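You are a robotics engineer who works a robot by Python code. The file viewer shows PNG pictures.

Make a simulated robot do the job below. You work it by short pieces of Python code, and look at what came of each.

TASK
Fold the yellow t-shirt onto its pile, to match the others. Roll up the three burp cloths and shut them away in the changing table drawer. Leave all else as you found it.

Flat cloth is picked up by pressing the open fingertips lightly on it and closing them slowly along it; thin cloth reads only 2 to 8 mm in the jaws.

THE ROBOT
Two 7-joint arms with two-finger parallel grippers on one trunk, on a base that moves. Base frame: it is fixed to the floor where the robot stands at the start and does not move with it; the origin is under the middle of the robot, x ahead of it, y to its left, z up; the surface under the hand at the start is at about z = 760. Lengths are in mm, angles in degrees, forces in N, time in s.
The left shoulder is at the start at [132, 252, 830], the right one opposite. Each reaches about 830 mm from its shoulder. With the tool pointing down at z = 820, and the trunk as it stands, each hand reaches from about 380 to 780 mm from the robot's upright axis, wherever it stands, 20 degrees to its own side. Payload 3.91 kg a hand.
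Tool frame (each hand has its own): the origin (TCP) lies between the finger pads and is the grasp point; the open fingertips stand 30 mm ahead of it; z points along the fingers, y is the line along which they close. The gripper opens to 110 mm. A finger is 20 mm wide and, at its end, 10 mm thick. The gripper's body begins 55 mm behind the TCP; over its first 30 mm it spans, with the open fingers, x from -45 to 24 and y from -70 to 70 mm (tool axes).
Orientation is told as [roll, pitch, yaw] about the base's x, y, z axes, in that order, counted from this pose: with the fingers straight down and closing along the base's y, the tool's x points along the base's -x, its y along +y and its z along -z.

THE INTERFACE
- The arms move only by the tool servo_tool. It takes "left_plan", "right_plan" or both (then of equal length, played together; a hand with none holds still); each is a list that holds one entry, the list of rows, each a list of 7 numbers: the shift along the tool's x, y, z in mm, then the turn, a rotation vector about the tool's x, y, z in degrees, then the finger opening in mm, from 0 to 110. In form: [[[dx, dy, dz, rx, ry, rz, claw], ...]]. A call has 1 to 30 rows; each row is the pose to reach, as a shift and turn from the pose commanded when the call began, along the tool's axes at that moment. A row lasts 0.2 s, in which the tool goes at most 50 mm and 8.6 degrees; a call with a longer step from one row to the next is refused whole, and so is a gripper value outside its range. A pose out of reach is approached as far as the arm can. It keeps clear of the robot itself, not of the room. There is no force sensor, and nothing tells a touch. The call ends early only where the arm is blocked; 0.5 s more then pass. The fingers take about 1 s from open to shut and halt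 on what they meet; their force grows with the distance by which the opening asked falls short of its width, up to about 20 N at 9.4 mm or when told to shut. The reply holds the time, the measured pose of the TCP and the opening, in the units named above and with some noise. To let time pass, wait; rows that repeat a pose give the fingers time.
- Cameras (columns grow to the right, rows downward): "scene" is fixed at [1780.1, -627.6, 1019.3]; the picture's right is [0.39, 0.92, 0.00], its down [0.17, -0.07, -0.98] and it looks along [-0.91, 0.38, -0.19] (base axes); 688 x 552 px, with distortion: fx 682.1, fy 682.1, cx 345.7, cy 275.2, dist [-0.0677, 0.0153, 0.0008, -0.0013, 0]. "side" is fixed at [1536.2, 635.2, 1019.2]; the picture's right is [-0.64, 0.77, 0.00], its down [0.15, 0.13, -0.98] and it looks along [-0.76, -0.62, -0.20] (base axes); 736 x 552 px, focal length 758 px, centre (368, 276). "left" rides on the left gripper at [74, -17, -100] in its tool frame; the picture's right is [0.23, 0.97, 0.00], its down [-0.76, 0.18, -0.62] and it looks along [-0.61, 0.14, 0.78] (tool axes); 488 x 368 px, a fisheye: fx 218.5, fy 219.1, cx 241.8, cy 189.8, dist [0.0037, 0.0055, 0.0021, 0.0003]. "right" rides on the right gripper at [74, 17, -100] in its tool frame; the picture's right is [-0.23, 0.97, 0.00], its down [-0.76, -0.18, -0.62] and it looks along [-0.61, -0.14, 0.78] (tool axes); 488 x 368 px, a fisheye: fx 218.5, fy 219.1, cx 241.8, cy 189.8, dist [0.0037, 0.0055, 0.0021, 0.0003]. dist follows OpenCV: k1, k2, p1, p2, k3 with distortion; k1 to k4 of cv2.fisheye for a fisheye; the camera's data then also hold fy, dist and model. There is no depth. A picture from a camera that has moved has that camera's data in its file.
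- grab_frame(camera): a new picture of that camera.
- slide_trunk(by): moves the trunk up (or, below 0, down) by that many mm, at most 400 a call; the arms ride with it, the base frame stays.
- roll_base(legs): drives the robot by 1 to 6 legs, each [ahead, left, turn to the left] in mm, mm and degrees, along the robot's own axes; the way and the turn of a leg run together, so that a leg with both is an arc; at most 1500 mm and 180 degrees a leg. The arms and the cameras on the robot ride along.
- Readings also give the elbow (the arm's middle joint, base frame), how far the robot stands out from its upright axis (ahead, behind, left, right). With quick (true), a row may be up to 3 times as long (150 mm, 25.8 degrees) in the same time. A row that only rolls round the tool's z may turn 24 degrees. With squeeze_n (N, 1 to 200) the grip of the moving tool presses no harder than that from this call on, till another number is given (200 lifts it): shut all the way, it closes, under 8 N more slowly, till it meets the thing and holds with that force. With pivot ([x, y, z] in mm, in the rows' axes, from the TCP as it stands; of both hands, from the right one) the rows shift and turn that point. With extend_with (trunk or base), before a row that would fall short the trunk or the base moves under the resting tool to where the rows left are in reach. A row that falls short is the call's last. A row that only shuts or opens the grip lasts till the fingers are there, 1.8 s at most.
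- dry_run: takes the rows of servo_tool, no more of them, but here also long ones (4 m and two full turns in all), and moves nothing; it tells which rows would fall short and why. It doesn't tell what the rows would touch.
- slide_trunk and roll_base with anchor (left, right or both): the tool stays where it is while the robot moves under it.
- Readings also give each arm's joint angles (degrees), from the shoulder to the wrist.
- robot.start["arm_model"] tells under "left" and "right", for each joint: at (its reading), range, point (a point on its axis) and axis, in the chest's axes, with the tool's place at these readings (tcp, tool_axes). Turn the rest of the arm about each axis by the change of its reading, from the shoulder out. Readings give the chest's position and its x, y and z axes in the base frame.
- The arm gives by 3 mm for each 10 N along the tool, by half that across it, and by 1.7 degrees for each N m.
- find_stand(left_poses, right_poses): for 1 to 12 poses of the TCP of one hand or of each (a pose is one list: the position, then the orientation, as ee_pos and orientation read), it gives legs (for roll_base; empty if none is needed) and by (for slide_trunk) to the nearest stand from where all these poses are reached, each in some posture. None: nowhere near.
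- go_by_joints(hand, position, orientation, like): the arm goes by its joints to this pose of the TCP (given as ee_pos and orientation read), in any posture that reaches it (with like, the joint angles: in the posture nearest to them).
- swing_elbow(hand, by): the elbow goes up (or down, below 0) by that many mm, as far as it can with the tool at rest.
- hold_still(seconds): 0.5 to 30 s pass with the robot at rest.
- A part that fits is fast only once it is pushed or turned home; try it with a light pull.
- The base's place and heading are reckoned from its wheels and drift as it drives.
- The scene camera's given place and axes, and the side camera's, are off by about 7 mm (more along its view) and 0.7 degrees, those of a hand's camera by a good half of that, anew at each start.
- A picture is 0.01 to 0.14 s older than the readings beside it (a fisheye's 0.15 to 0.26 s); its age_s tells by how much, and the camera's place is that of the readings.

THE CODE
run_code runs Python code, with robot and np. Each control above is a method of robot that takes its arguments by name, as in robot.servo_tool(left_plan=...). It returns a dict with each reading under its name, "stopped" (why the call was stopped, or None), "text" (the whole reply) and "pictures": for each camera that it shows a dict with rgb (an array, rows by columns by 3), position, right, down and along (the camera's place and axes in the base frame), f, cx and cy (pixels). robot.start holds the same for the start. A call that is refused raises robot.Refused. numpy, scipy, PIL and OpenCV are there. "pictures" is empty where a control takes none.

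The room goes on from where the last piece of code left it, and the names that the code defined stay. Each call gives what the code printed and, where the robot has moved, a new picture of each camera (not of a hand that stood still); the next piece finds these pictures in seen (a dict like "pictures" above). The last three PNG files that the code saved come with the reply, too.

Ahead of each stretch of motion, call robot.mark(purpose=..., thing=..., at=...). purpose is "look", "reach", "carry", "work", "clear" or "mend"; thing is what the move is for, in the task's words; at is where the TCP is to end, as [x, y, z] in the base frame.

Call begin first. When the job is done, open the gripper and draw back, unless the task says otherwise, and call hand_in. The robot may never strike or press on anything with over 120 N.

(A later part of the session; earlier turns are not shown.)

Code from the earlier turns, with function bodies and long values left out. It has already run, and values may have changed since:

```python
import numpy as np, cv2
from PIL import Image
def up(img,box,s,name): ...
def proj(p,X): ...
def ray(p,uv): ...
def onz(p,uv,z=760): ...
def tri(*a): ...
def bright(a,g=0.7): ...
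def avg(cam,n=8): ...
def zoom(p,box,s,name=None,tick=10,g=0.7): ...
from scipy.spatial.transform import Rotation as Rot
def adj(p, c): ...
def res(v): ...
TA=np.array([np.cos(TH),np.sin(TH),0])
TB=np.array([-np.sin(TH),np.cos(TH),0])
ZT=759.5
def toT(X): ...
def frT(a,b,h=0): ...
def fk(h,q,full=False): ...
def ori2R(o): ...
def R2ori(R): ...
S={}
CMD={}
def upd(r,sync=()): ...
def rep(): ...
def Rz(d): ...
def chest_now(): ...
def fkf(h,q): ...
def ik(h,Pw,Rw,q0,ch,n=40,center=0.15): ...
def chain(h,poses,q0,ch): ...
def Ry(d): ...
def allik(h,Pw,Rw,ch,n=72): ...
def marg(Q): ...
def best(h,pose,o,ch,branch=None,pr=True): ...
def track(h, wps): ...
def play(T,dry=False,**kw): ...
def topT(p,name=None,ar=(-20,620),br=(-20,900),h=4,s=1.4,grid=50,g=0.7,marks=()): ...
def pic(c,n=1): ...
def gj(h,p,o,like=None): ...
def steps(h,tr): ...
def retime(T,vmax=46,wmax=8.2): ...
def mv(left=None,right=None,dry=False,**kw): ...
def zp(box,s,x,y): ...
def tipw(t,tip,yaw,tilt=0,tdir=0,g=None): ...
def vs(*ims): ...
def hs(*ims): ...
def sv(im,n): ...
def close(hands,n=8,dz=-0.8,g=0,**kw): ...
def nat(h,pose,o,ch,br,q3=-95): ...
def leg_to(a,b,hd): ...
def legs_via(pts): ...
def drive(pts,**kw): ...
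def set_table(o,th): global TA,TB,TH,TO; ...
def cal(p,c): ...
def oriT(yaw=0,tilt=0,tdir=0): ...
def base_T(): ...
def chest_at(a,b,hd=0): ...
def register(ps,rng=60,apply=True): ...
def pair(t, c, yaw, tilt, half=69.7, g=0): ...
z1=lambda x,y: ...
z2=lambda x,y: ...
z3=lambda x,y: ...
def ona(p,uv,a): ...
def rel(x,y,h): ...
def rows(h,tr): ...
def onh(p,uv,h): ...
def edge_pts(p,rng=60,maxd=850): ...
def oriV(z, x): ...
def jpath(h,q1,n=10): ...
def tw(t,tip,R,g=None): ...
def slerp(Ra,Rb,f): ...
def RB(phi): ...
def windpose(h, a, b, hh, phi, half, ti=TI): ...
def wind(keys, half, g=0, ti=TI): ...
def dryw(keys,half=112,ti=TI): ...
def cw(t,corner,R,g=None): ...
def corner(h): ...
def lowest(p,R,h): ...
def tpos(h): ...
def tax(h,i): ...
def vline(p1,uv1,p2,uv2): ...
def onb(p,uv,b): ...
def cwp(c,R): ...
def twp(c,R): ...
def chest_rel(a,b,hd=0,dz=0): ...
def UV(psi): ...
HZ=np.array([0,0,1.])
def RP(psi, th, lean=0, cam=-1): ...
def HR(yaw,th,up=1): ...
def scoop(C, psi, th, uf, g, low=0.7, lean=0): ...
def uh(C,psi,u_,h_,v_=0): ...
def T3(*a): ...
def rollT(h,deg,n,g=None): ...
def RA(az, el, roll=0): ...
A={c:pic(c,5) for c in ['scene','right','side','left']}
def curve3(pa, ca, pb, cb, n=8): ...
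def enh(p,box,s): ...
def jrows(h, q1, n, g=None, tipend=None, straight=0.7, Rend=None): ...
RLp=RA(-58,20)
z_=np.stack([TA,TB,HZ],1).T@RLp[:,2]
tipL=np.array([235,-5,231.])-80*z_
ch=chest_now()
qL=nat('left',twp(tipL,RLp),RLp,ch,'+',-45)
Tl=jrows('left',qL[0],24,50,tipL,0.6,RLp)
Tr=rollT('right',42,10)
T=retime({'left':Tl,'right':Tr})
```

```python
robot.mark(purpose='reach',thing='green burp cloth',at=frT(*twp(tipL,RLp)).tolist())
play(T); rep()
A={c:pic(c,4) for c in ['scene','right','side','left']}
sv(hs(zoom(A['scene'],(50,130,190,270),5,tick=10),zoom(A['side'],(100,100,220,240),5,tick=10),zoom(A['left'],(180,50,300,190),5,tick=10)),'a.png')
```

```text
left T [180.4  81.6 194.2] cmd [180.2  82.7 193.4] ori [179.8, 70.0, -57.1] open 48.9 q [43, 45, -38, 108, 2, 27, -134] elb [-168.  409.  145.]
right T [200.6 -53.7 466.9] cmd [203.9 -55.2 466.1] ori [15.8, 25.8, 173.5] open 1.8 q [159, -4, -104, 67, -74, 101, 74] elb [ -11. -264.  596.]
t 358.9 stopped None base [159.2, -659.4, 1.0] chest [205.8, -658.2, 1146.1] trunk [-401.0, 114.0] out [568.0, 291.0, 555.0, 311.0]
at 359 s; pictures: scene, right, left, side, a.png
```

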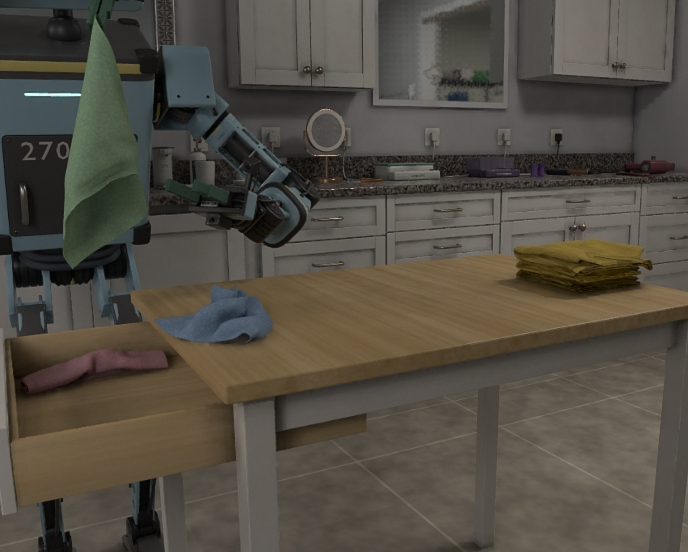

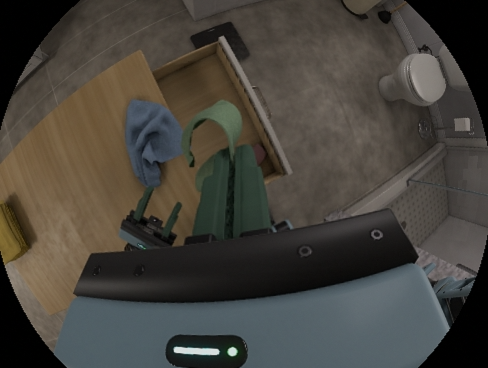

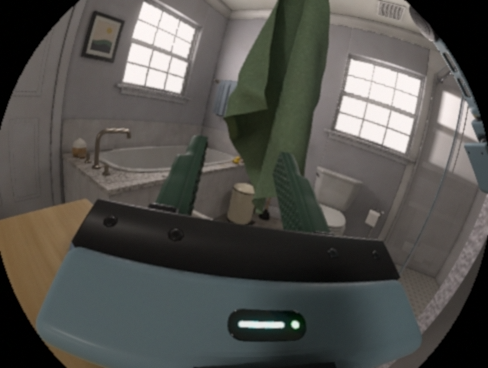

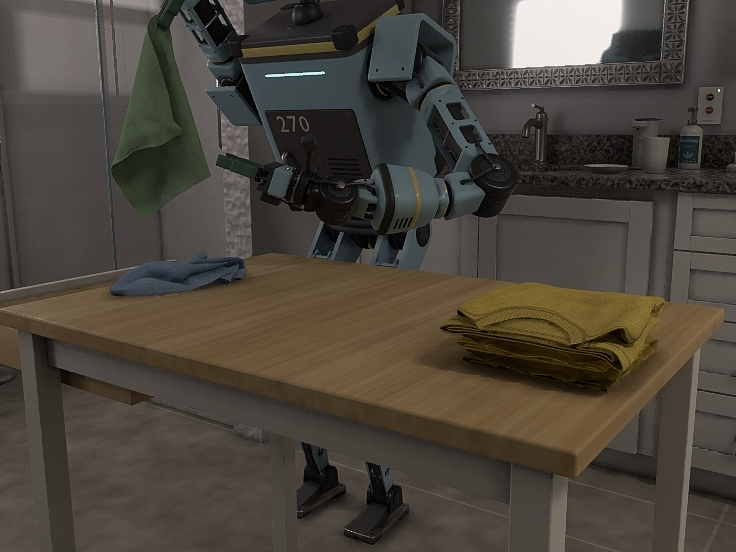

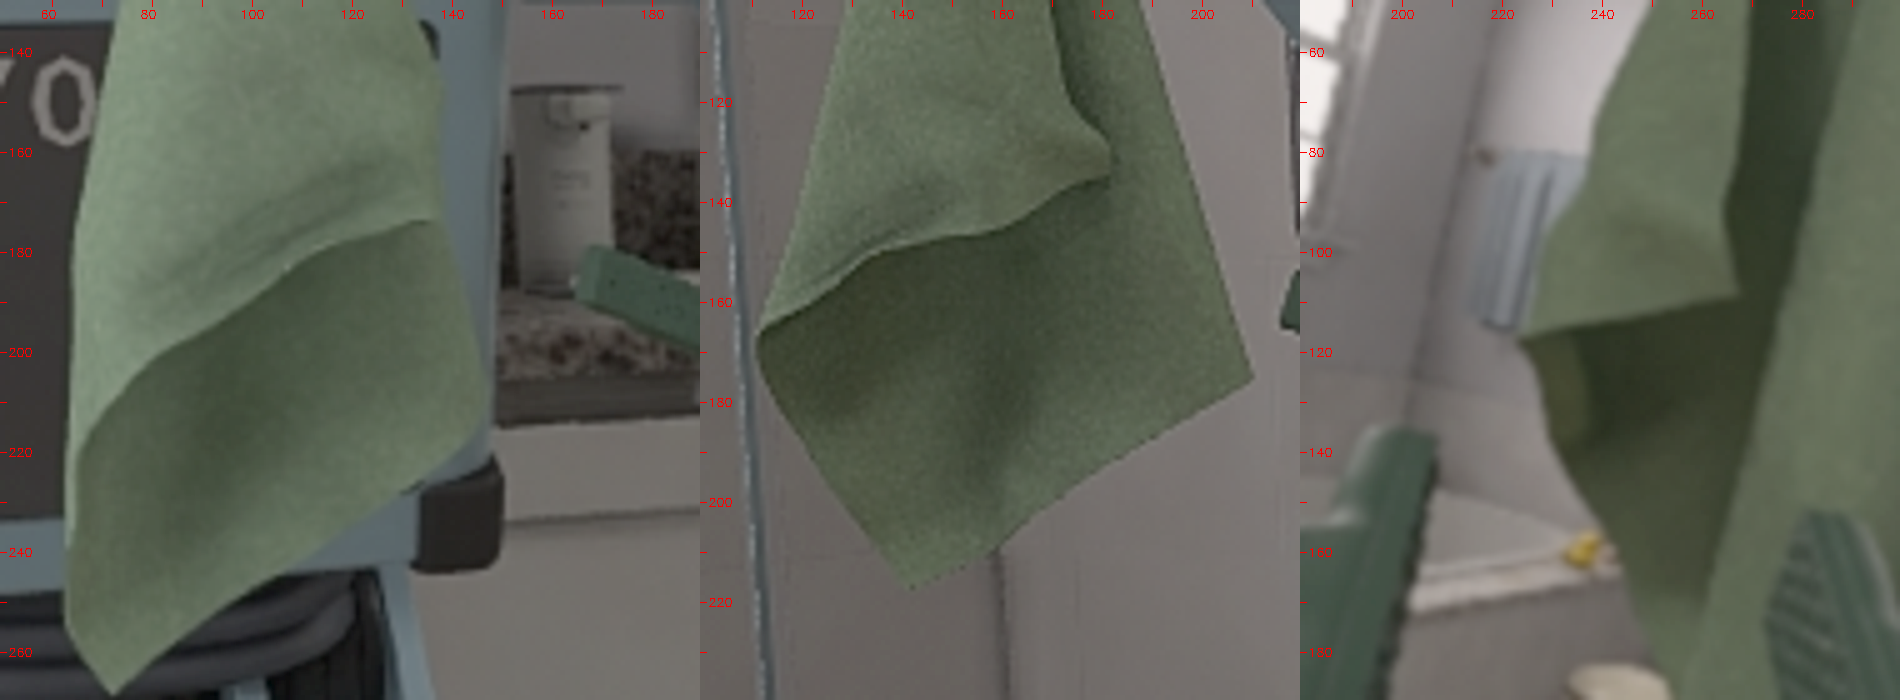

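```python
A={c:pic(c,6) for c in ['scene','right','side','left']}
X,e=T3((A['side'],(181.5,134.7)),(A['left'],(267.5,108.5))); print('K2',X,e,[proj(A[c],frT(*X)).round() for c in('scene','side','left','right')])
X3,e=T3((A['side'],(210,175)),(A['scene'],(147,213))); print('K3',X3,e,[proj(A[c],frT(*X3)).round() for c in('scene','side','left','right')])
for uv in [(175,136.5),(168,141),(160,145.5),(150,147),(135,150)]:
    R_=[(tri((A['side'],uv),(A['left'],(x,108.5+(267.5-x)*8.5/44.5))),x) for x in np.arange(223,268,1.)]; t,x=min(R_,key=lambda r:r[0][1][0]); print(uv,x,toT(t[0]).round(),t[1],proj(A['scene'],t[0]).round(),proj(A['right'],t[0]).round())
sv(hs(zoom(A['right'],(160,85,260,200),7,tick=10),zoom(A['left'],(200,60,310,175),7,tick=10)),'a.png')
```

```text
K2 [212.5 -18.7 245.8] [2.0, 2.0] [array([131., 160.]), array([182., 134.]), array([267., 110.]), array([199., 168.])]
K3 [172.3   7.6 164.3] [5.2, 5.2] [array([147., 210.]), array([210., 178.]), array([276., 202.]), array([199., 190.])]
(175, 136.5) 250.0 [230. -16. 241.] [0.1, 0.1] [135. 163.] [192. 159.]
(168, 141) 232.0 [249. -14. 233.] [0.1, 0.1] [140. 168.] [186. 149.]
(160, 145.5) 223.0 [263. -19. 227.] [1.9, 1.9] [138. 173.] [185. 140.]
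(150, 147) 223.0 [273. -34. 226.] [3.2, 3.2] [129. 174.] [191. 131.]
(135, 150) 223.0 [288. -57. 224.] [5.8, 5.8] [114. 177.] [199. 117.]
at 359 s; pictures: a.png
```

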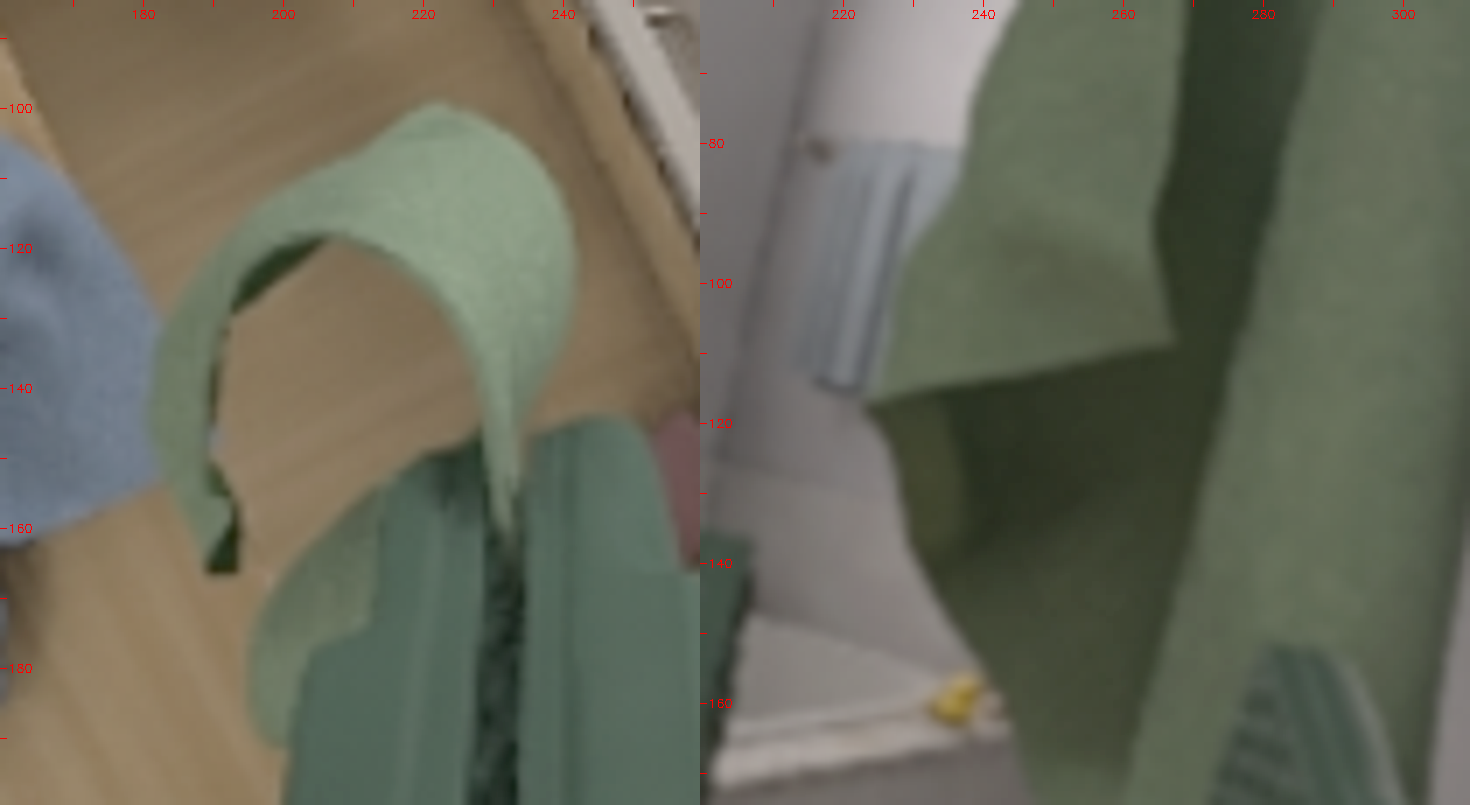

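```python
ch=chest_now()
for az,el,ro in [(-45,30,0),(-35,30,0),(-35,30,-12),(-35,30,12),(-25,30,0),(-25,35,-12)]:
    R=RA(az,el,ro); Q,E=allik('left',frT(*twp((232,-17,256),R)),R,ch,72); s=(Q[:,5]>0)&(Q[:,1]<90)&(Q[:,1]>15)&(E[:,2]-ZT>60)&(np.abs(Q[:,2])<100)
    i=np.argsort(-marg(Q[s]))[:1]; j=np.argmin(np.abs(Q[s][:,2]+35))
    print(az,el,ro,Q[s][i].round().astype(int).tolist(),toT(E[s][i][0]).round(),Q[s][j].round().astype(int).tolist(),toT(E[s][j]).round())
print(T3((A['side'],(181.5,134.7)),(A['left'],(267.5,108.5)),(A['right'],(192,166))))
A={c:pic(c,6) for c in ['scene','right','side','left']}
sv(hs(zoom(A['scene'],(100,140,170,230),7,tick=10),zoom(A['side'],(150,100,220,190),7,tick=10),zoom(A['left'],(210,70,300,160),7,tick=10)),'a.png')
```

```text
-45 30 0 [[40, 18, -29, 107, -17, 15, -135]] [-157.  275.   71.] [45, 24, -37, 107, 20, 15, -168] [-139.  308.   89.]
-35 30 0 [[45, 25, -42, 110, 69, 19, 138]] [-138.  308.   90.] [40, 18, -34, 110, 47, 12, 154] [-160.  277.   71.]
-35 30 -12 [[64, 36, -68, 110, 89, 40, 142]] [-76. 360. 157.] [40, 18, -34, 110, 47, 12, 166] [-160.  277.   71.]
-35 30 12 [[45, 25, -42, 110, 69, 19, 126]] [-138.  308.   90.] [40, 18, -34, 110, 47, 12, 142] [-160.  277.   71.]
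-25 30 0 [[41, 18, -40, 111, 81, 22, 114]] [-155.  272.   71.] [41, 18, -40, 111, 81, 22, 114] [-155.  272.   71.]
-25 35 -12 [[66, 32, -74, 107, 91, 54, 133]] [-61. 338. 153.] [42, 17, -41, 107, 64, 26, 143] [-153.  266.   70.]
(array([216. , -13.5, 245.8]), [2.1, 5.6, 4.9])
at 359 s; pictures: a.png
```

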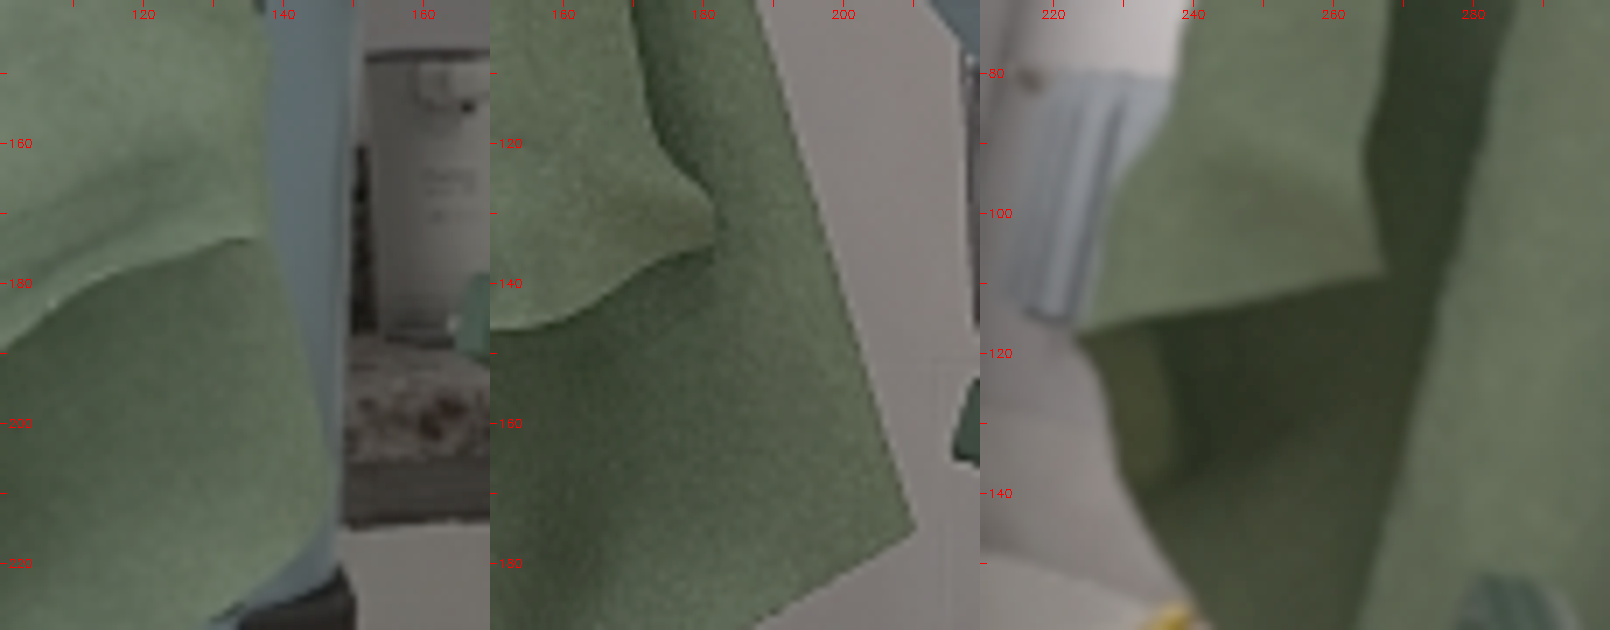

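```python
RG2=RA(-49,28,-10)
W=[tw(4,(220,28,234),slerp(CMD['left'][1],RG2,0.8),44),tw(7,(230,-1,249),RG2,42),tw(9,(229,-19,254),RG2,42)]
r=mv(left=W,dry=True)
if 'every row' in r['text']:
    robot.mark(purpose='reach',thing='green burp cloth',at=frT(*W[-1][1]).tolist())
    mv(left=W); rep()
    A={c:pic(c,4) for c in ['scene','right','side','left']}
    sv(hs(zoom(A['right'],(160,110,240,200),7,tick=10),zoom(A['side'],(150,100,220,190),7,tick=10),zoom(A['left'],(190,110,300,200),7,tick=10)),'a.png')
```

```text
left rows 9 max step 14.2 mm 3.1 deg
every row is in reach
left T [212.4   0.4 240.8] cmd [211.6   1.  239.9] ori [161.6, 60.6, -68.7] open 42.6 q [45, 25, -36, 107, 2, 14, -137] elb [-138.  314.   92.]
right T [200.5 -53.7 467. ] cmd [203.9 -55.2 466.1] ori [15.8, 25.8, 173.5] open 1.8 q [159, -4, -104, 67, -74, 101, 74] elb [ -11. -264.  596.]
t 361.1 stopped None base [159.2, -659.4, 1.0] chest [205.7, -658.3, 1146.1] trunk [-401.0, 114.0] out [579.0, 291.0, 453.0, 311.0]
at 363 s; pictures: scene, left, side, a.png
```

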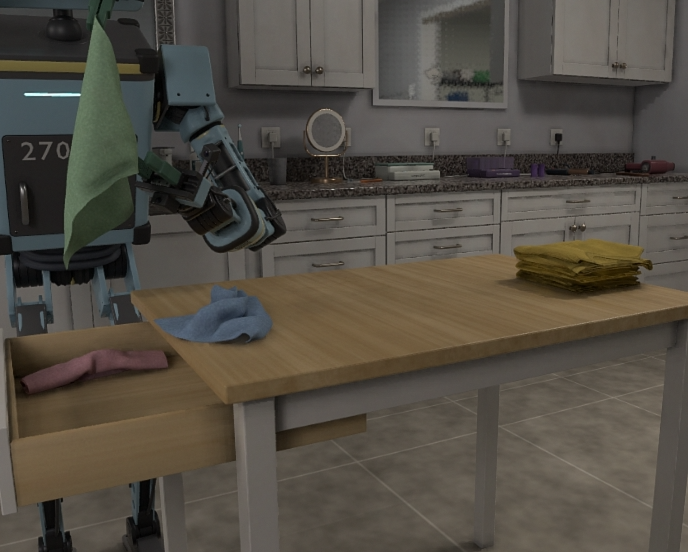

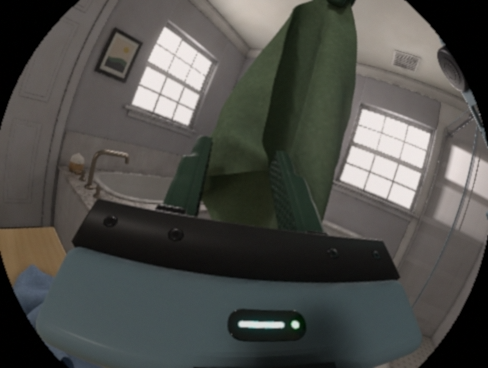

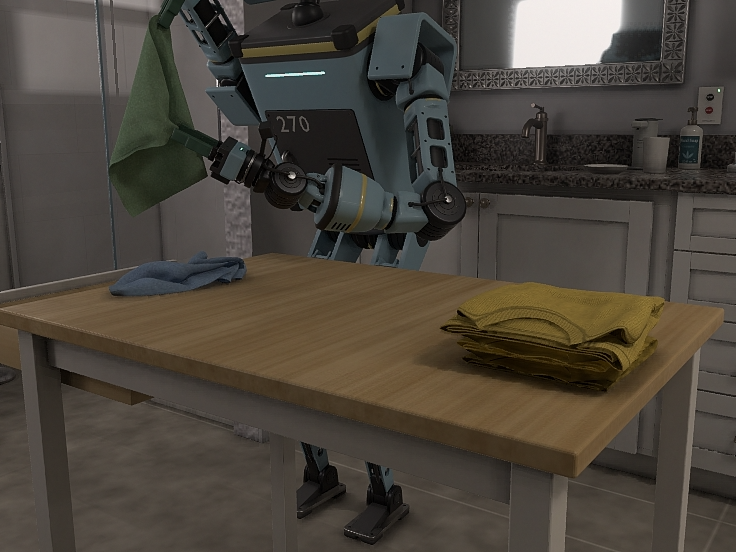

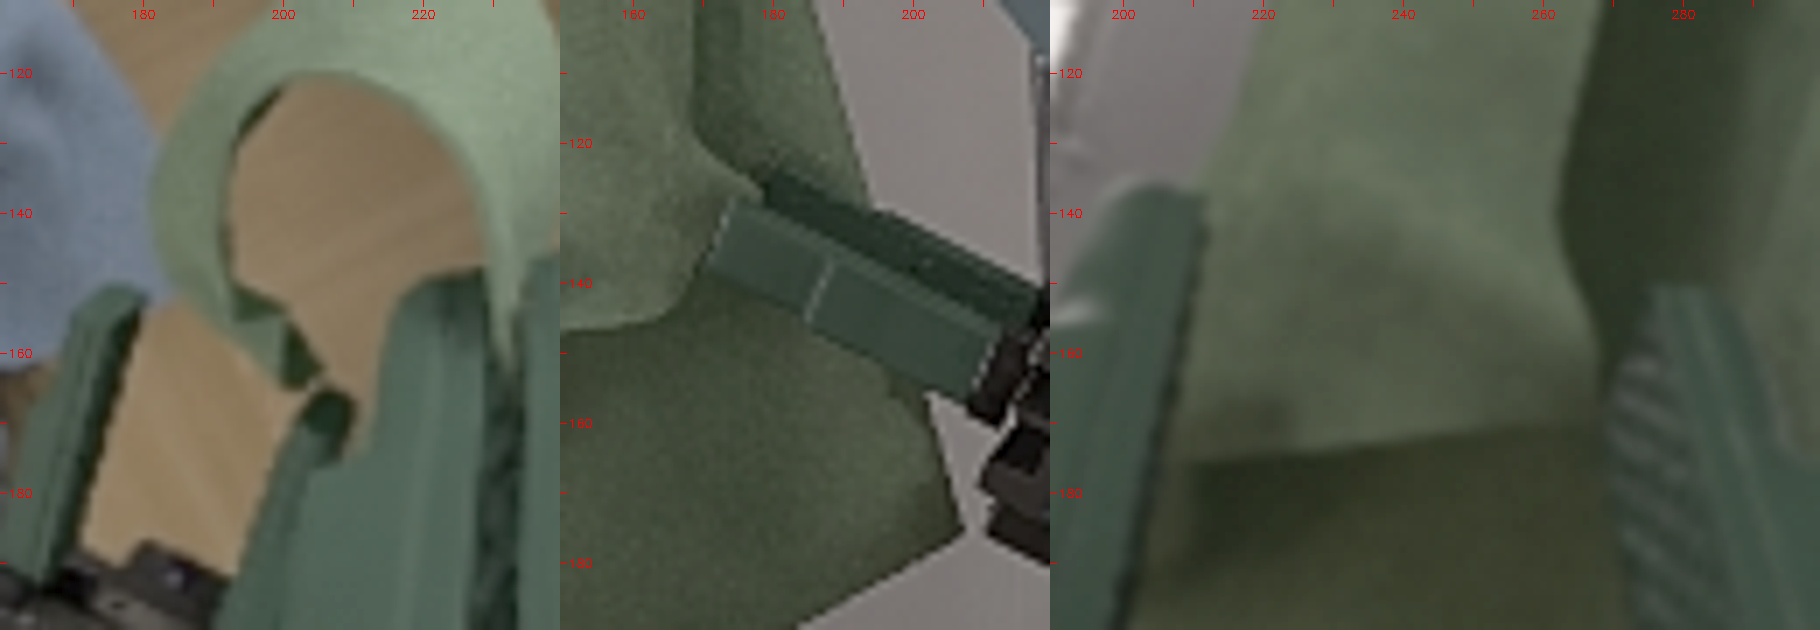

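```python
Mt=np.stack([TA,TB,HZ],1).T; z_=Mt@RG2[:,2]; y_=Mt@RG2[:,1]; print(z_,y_)
lat=y_*np.sign(y_[1]); P_=np.array([229,-19,254.])
W=[tw(2,tuple(P_-6*z_-4*lat),RG2,60),tw(5,tuple(P_+7*z_-5*lat+[0,0,-1]),RG2,58)]
robot.mark(purpose='mend',thing='green burp cloth',at=frT(*W[-1][1]).tolist())
mv(left=W); rep()
A={c:pic(c,4) for c in ['scene','right','side','left']}
sv(hs(zoom(A['right'],(160,110,240,200),7,tick=10),zoom(A['side'],(140,100,210,190),7,tick=10),zoom(A['left'],(190,110,300,200),7,tick=10)),'a.png')
```

```text
[ 0.6 -0.7  0.5] [-0.8 -0.6  0.2]
left T [211.8  -6.1 242.1] cmd [211.7  -6.6 243. ] ori [162.1, 60.3, -68.3] open 57.4 q [46, 24, -36, 107, 1, 14, -137] elb [-134.  308.   92.]
right T [200.5 -53.6 467. ] cmd [203.9 -55.2 466.1] ori [15.8, 25.8, 173.5] open 1.8 q [159, -4, -104, 67, -74, 101, 74] elb [ -11. -264.  596.]
t 364.7 stopped None base [159.2, -659.4, 1.0] chest [205.7, -658.2, 1146.1] trunk [-401.0, 114.0] out [585.0, 291.0, 446.0, 311.0]
at 369 s; pictures: scene, left, side, a.png
```

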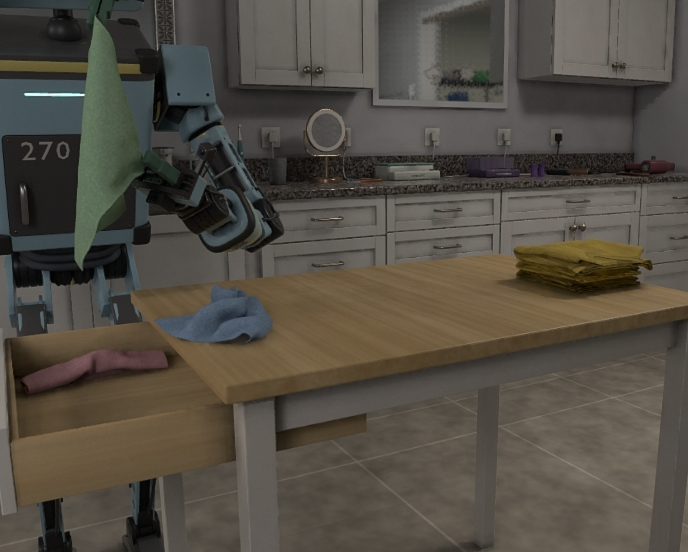

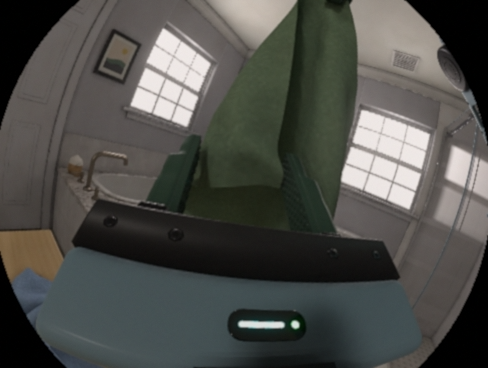

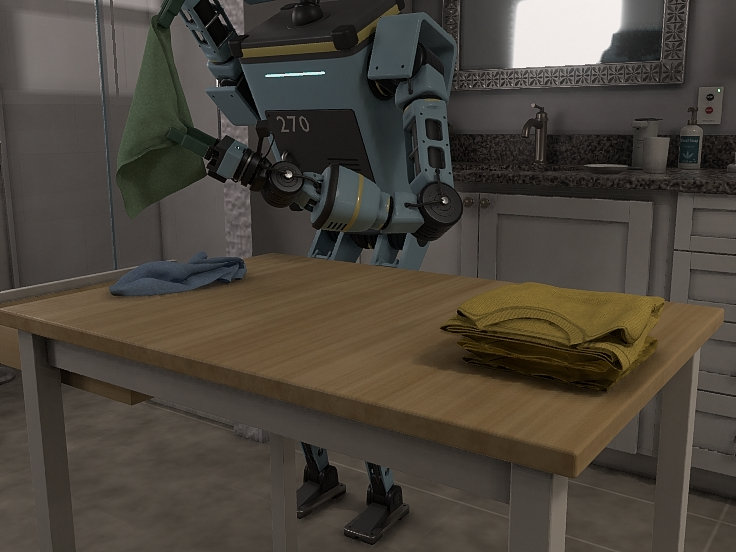

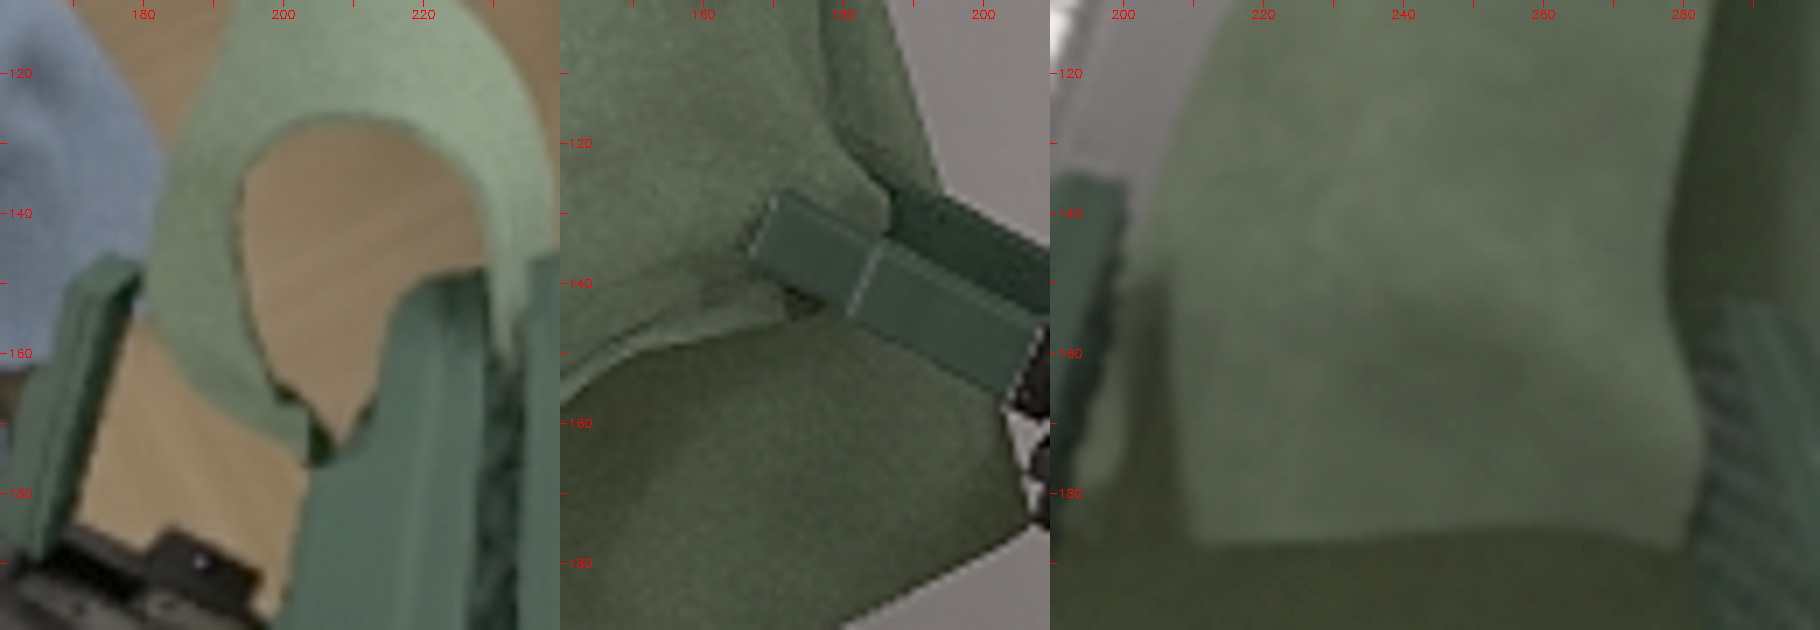

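```python
tipc=toT(CMD['left'][0]+30*CMD['left'][1][:,2]); inner=tipc-29*lat; print(tipc,inner)
RG3=RA(-22,28,-10); z3=Mt@RG3[:,2]; l3=Mt@RG3[:,1]; l3*=np.sign(l3[1])
W=[tw(5,tuple(inner+24*l3+6*z3+[0,0,-2]),RG3,48)]
r=mv(left=W,dry=True)
if 'every row' in r['text']:
    mv(left=W); rep()
    A={c:pic(c,4) for c in ['scene','right','side','left']}
    sv(hs(zoom(A['right'],(160,110,240,200),7,tick=10),zoom(A['side'],(140,100,210,190),7,tick=10),zoom(A['left'],(190,110,300,200),7,tick=10)),'a.png')
```

```text
[229.1 -26.6 257.1] [206.  -43.5 261.5]
left rows 5 max step 4.3 mm 6.3 deg
every row is in reach
left T [198.3 -14.4 245.8] cmd [197.  -14.4 244.6] ori [161.8, 60.6, -41.3] open 45.9 q [28, -4, -23, 114, -16, 1, -157] elb [-226.  154.   49.]
right T [200.5 -53.5 467. ] cmd [203.9 -55.2 466.1] ori [15.8, 25.8, 173.5] open 1.8 q [159, -4, -104, 67, -74, 101, 74] elb [ -11. -264.  596.]
t 370.1 stopped None base [159.2, -659.4, 1.0] chest [205.8, -658.1, 1146.1] trunk [-401.0, 114.0] out [568.0, 291.0, 310.0, 311.0]
at 371 s; pictures: scene, left, side, a.png
```

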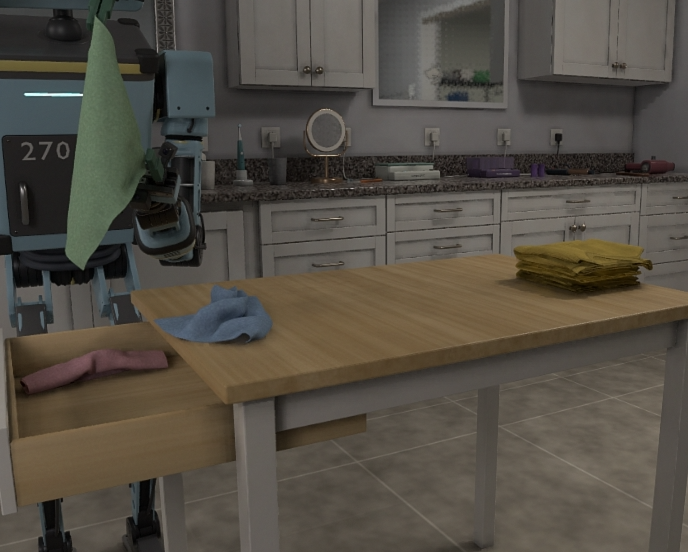

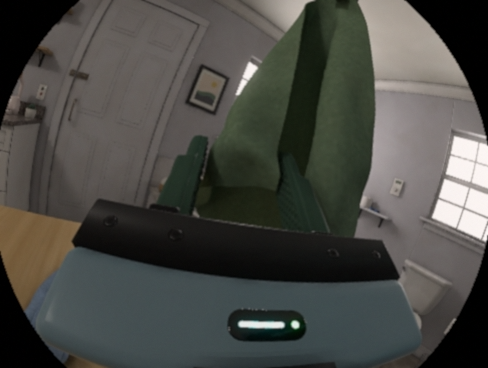

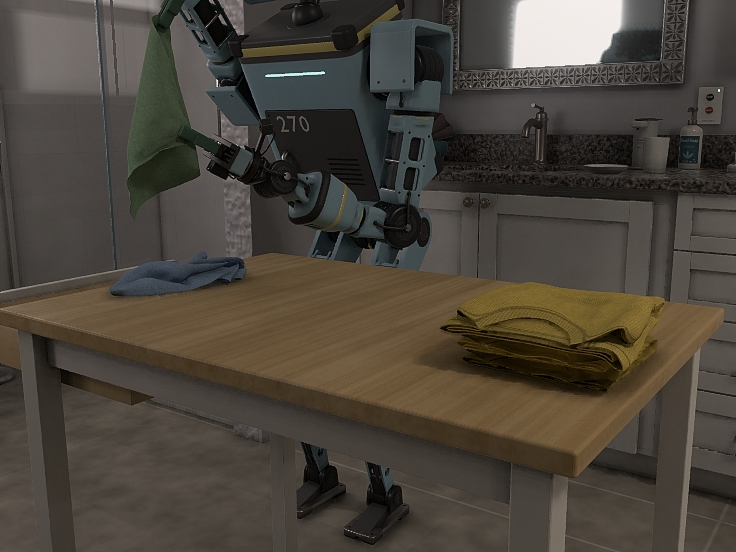

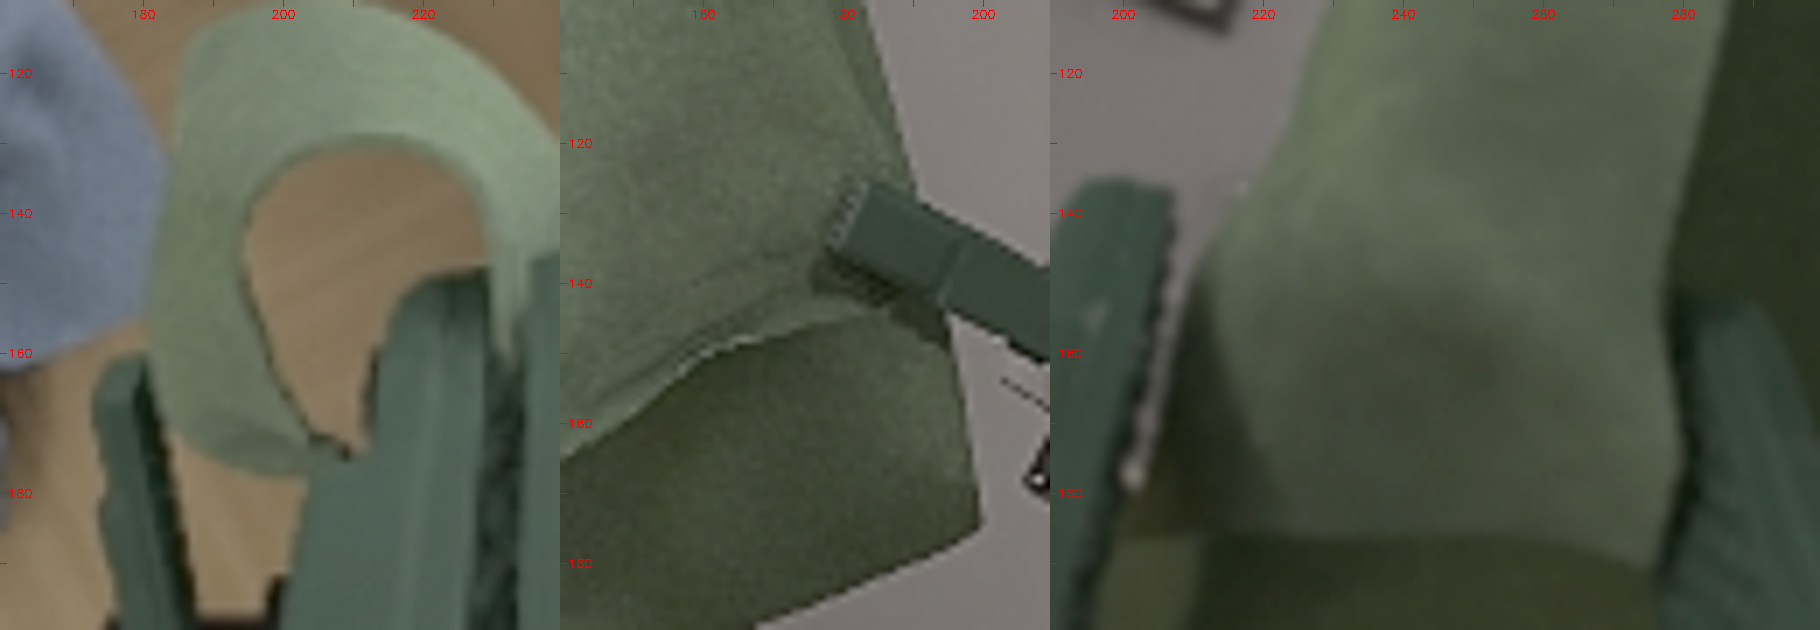

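```python
print(toT(CMD['left'][0]+30*CMD['left'][1][:,2]))
W=[tw(2,(214,-12,254),RG3,46),tw(5,(224,-3,254),RG3,44)]
mv(left=W); rep()
A={c:pic(c,4) for c in ['scene','right','side','left']}
sv(hs(zoom(A['right'],(160,110,240,200),7,tick=10),zoom(A['side'],(140,100,210,190),7,tick=10),zoom(A['left'],(190,110,300,200),7,tick=10)),'a.png')
```

```text
[221.5 -24.3 258.6]
left T [199.3   6.6 240.6] cmd [199.4   6.9 239.9] ori [161.8, 60.6, -41.3] open 44.2 q [28, 0, -21, 115, -15, 2, -155] elb [-225.  176.   45.]
right T [200.5 -53.7 467.1] cmd [203.9 -55.2 466.1] ori [15.8, 25.8, 173.4] open 1.8 q [159, -4, -104, 67, -74, 101, 74] elb [ -11. -264.  596.]
t 372.8 stopped None base [159.1, -659.4, 1.0] chest [205.7, -658.3, 1146.1] trunk [-401.0, 114.0] out [567.0, 291.0, 312.0, 311.0]
at 377 s; pictures: scene, left, side, a.png
```

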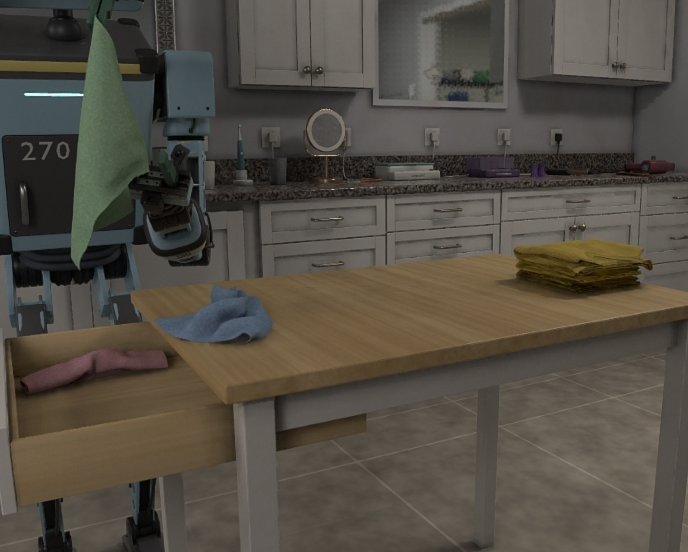

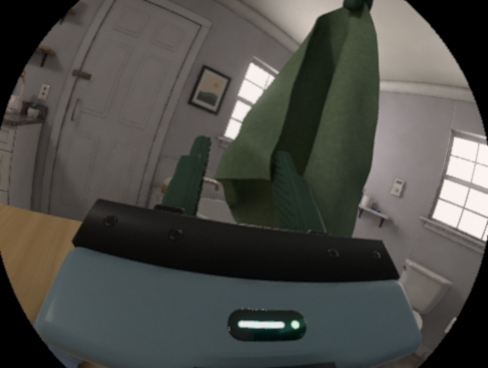

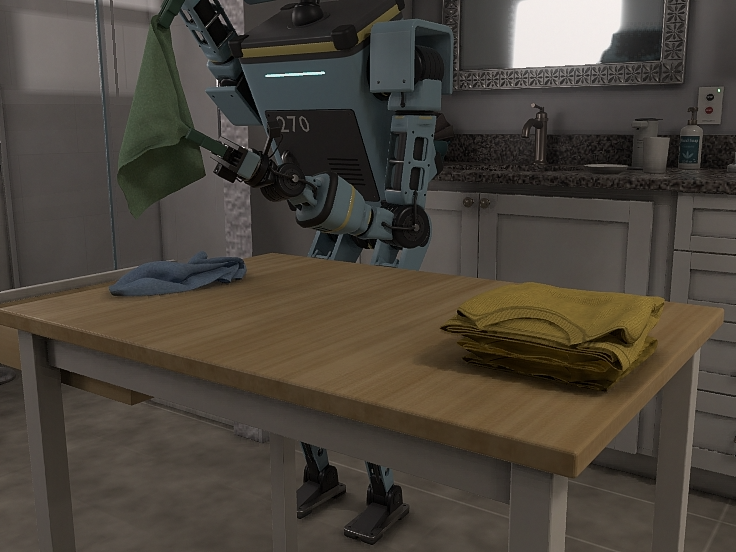

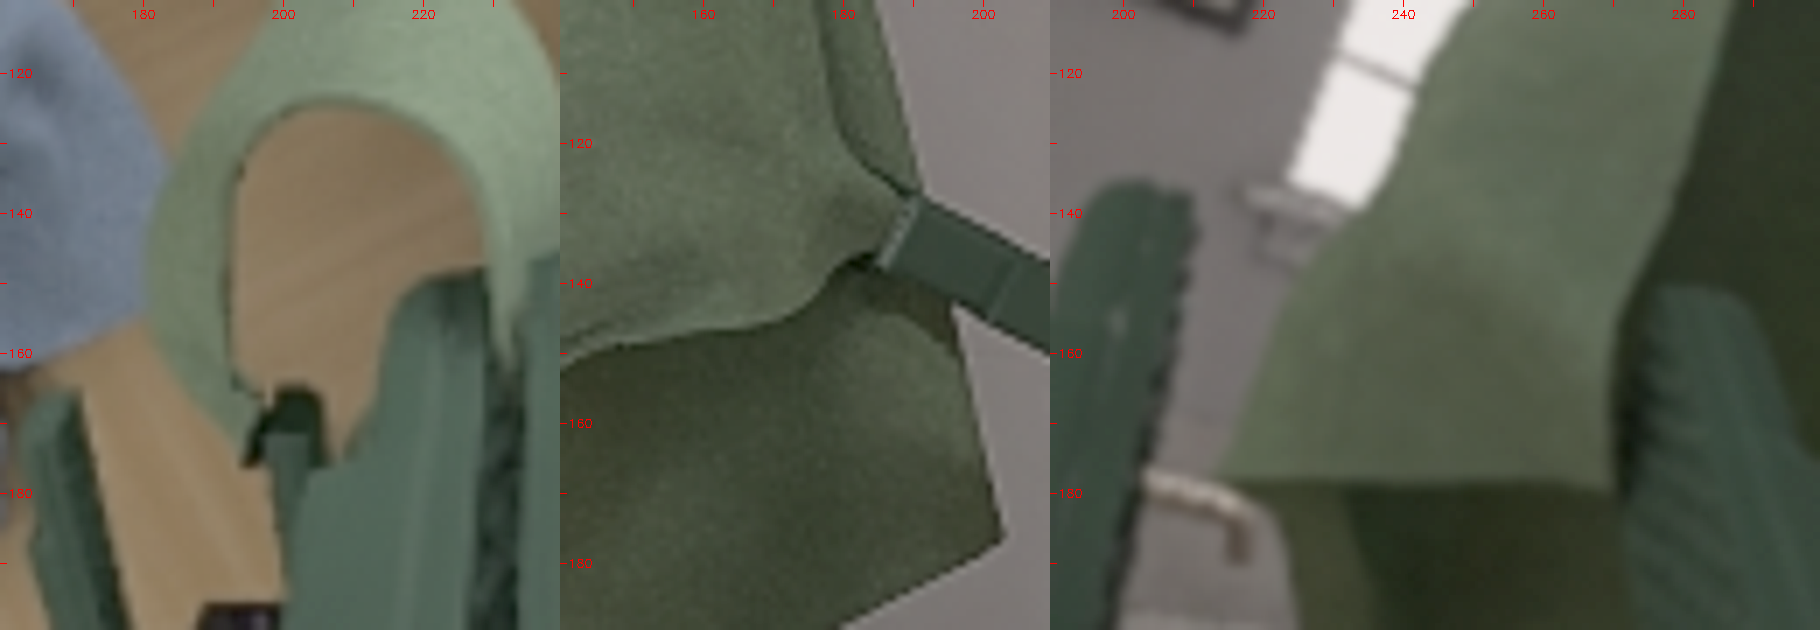

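```python
P_=np.array([224,-3,254.])
T={'left':[(frT(*(P_+dz*z3+dl*l3))-30*RG3[:,2],RG3,g_) for dz,dl,g_ in [(9,-6,42),(13,-12,26),(13,-19,10),(13,-22,0)]]}
robot.mark(purpose='reach',thing='green burp cloth',at=T['left'][-1][0].tolist())
play(T); rep()
A={c:pic(c,4) for c in ['scene','right','side','left']}
sv(hs(zoom(A['right'],(160,110,240,200),7,tick=10),zoom(A['side'],(140,100,210,190),7,tick=10),zoom(A['left'],(190,110,300,200),7,tick=10)),'a.png')
```

```text
left T [200.5 -18.1 249.5] cmd [200.3 -16.8 249.4] ori [161.8, 60.6, -41.3] open 2.0 q [28, -4, -23, 114, -17, 1, -156] elb [-223.  157.   46.]
right T [200.5 -53.6 467. ] cmd [203.9 -55.2 466.1] ori [15.8, 25.8, 173.5] open 1.8 q [159, -4, -104, 67, -74, 101, 74] elb [ -11. -264.  596.]
t 378.3 stopped None base [159.2, -659.4, 1.0] chest [205.7, -658.2, 1146.1] trunk [-401.0, 114.0] out [568.0, 291.0, 311.0, 311.0]
at 382 s; pictures: scene, left, side, a.png
```

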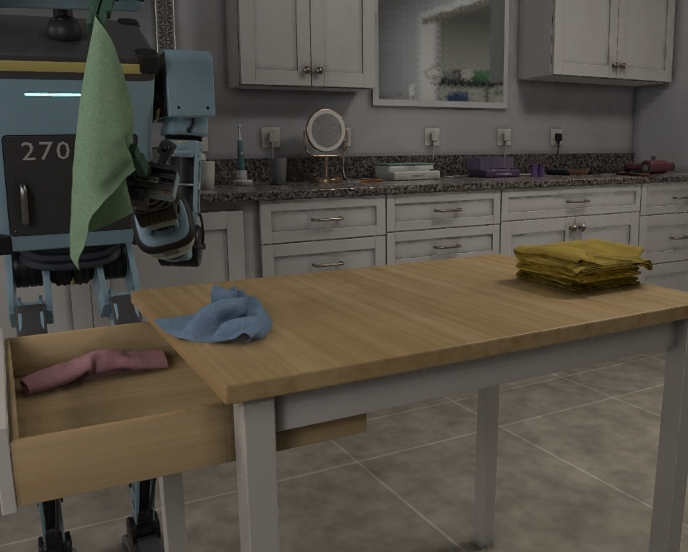

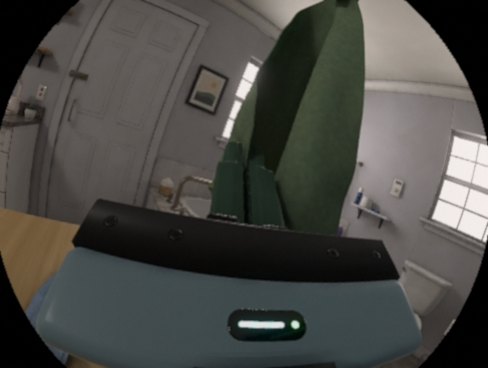

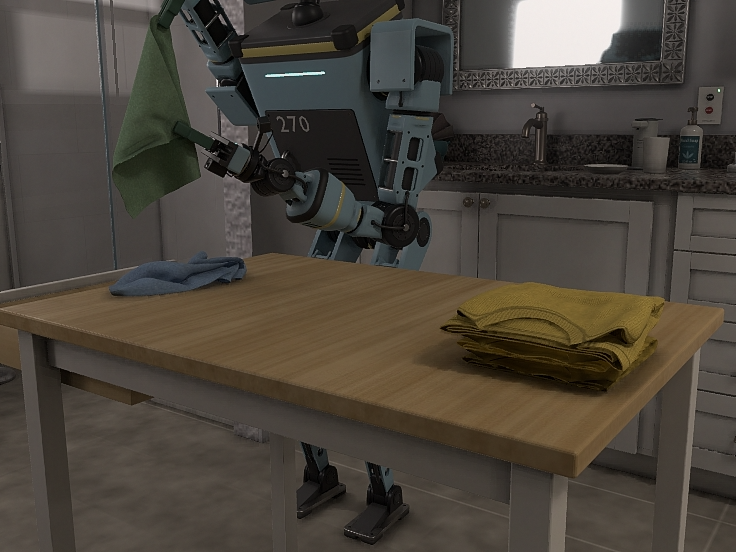

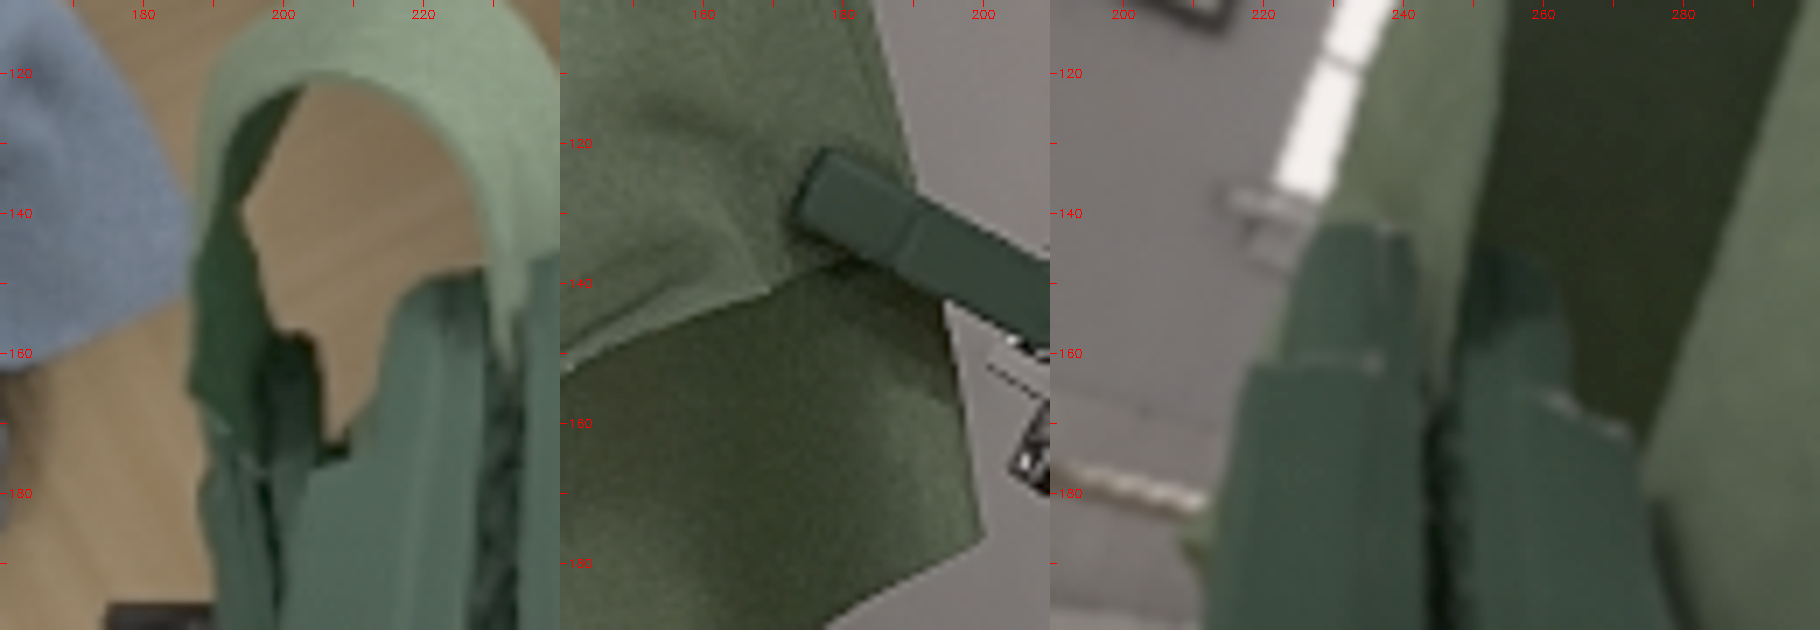

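```python
pl,Rl=windpose('left',205,10,325,0,106); pr,Rr_=windpose('right',205,10,325,0,106)
RL0=CMD['left'][1]; RR0=CMD['right'][1]
Wl=[tw(7,(218,62,280),RA(-62,8),0),(15,pl,Rl,0)]
Wr=[tw(7,(208,-78,405),slerp(RR0,Rr_,0.5),0),(15,pr,Rr_,0)]
T=retime({'left':track('left',Wl),'right':track('right',Wr)})
print([int(np.linalg.norm((a[0]+30*a[1][:,2])-(b[0]+30*b[1][:,2]))) for a,b in zip(T['left'],T['right'])])
r=play(T,dry=True)
if 'every row' in r['text']:
    robot.mark(purpose='work',thing='green burp cloth',at=frT(*pr).tolist())
    play(T); rep()
    A={c:pic(c,4) for c in ['scene','right','side','left']}
    zoom(A['scene'],(30,60,270,310),5,'a.png',tick=10)
```

```text
[178, 177, 177, 178, 181, 184, 187, 187, 186, 184, 183, 184, 187, 192, 197, 201]
left rows 16 max step 17.0 mm 6.6 deg
right rows 16 max step 13.9 mm 7.8 deg
every row is in reach
left T [206.2 136.3 340.3] cmd [205.  136.1 339.4] ori [0.2, 57.7, 91.4] open 2.0 q [132, 58, -100, 94, -31, 62, -66] elb [-61. 454. 427.]
right T [ 203.3 -114.7  340.8] cmd [ 205.  -116.1  339.4] ori [0.1, 57.8, -88.9] open 1.8 q [112, 40, -73, 97, -58, 57, -40] elb [  14. -508.  363.]
t 385.7 stopped None base [159.2, -659.4, 1.0] chest [205.7, -658.3, 1145.0] trunk [-401.0, 114.0] out [583.0, 291.0, 589.0, 518.0]
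at 388 s; pictures: scene, right, left, side, a.png
```

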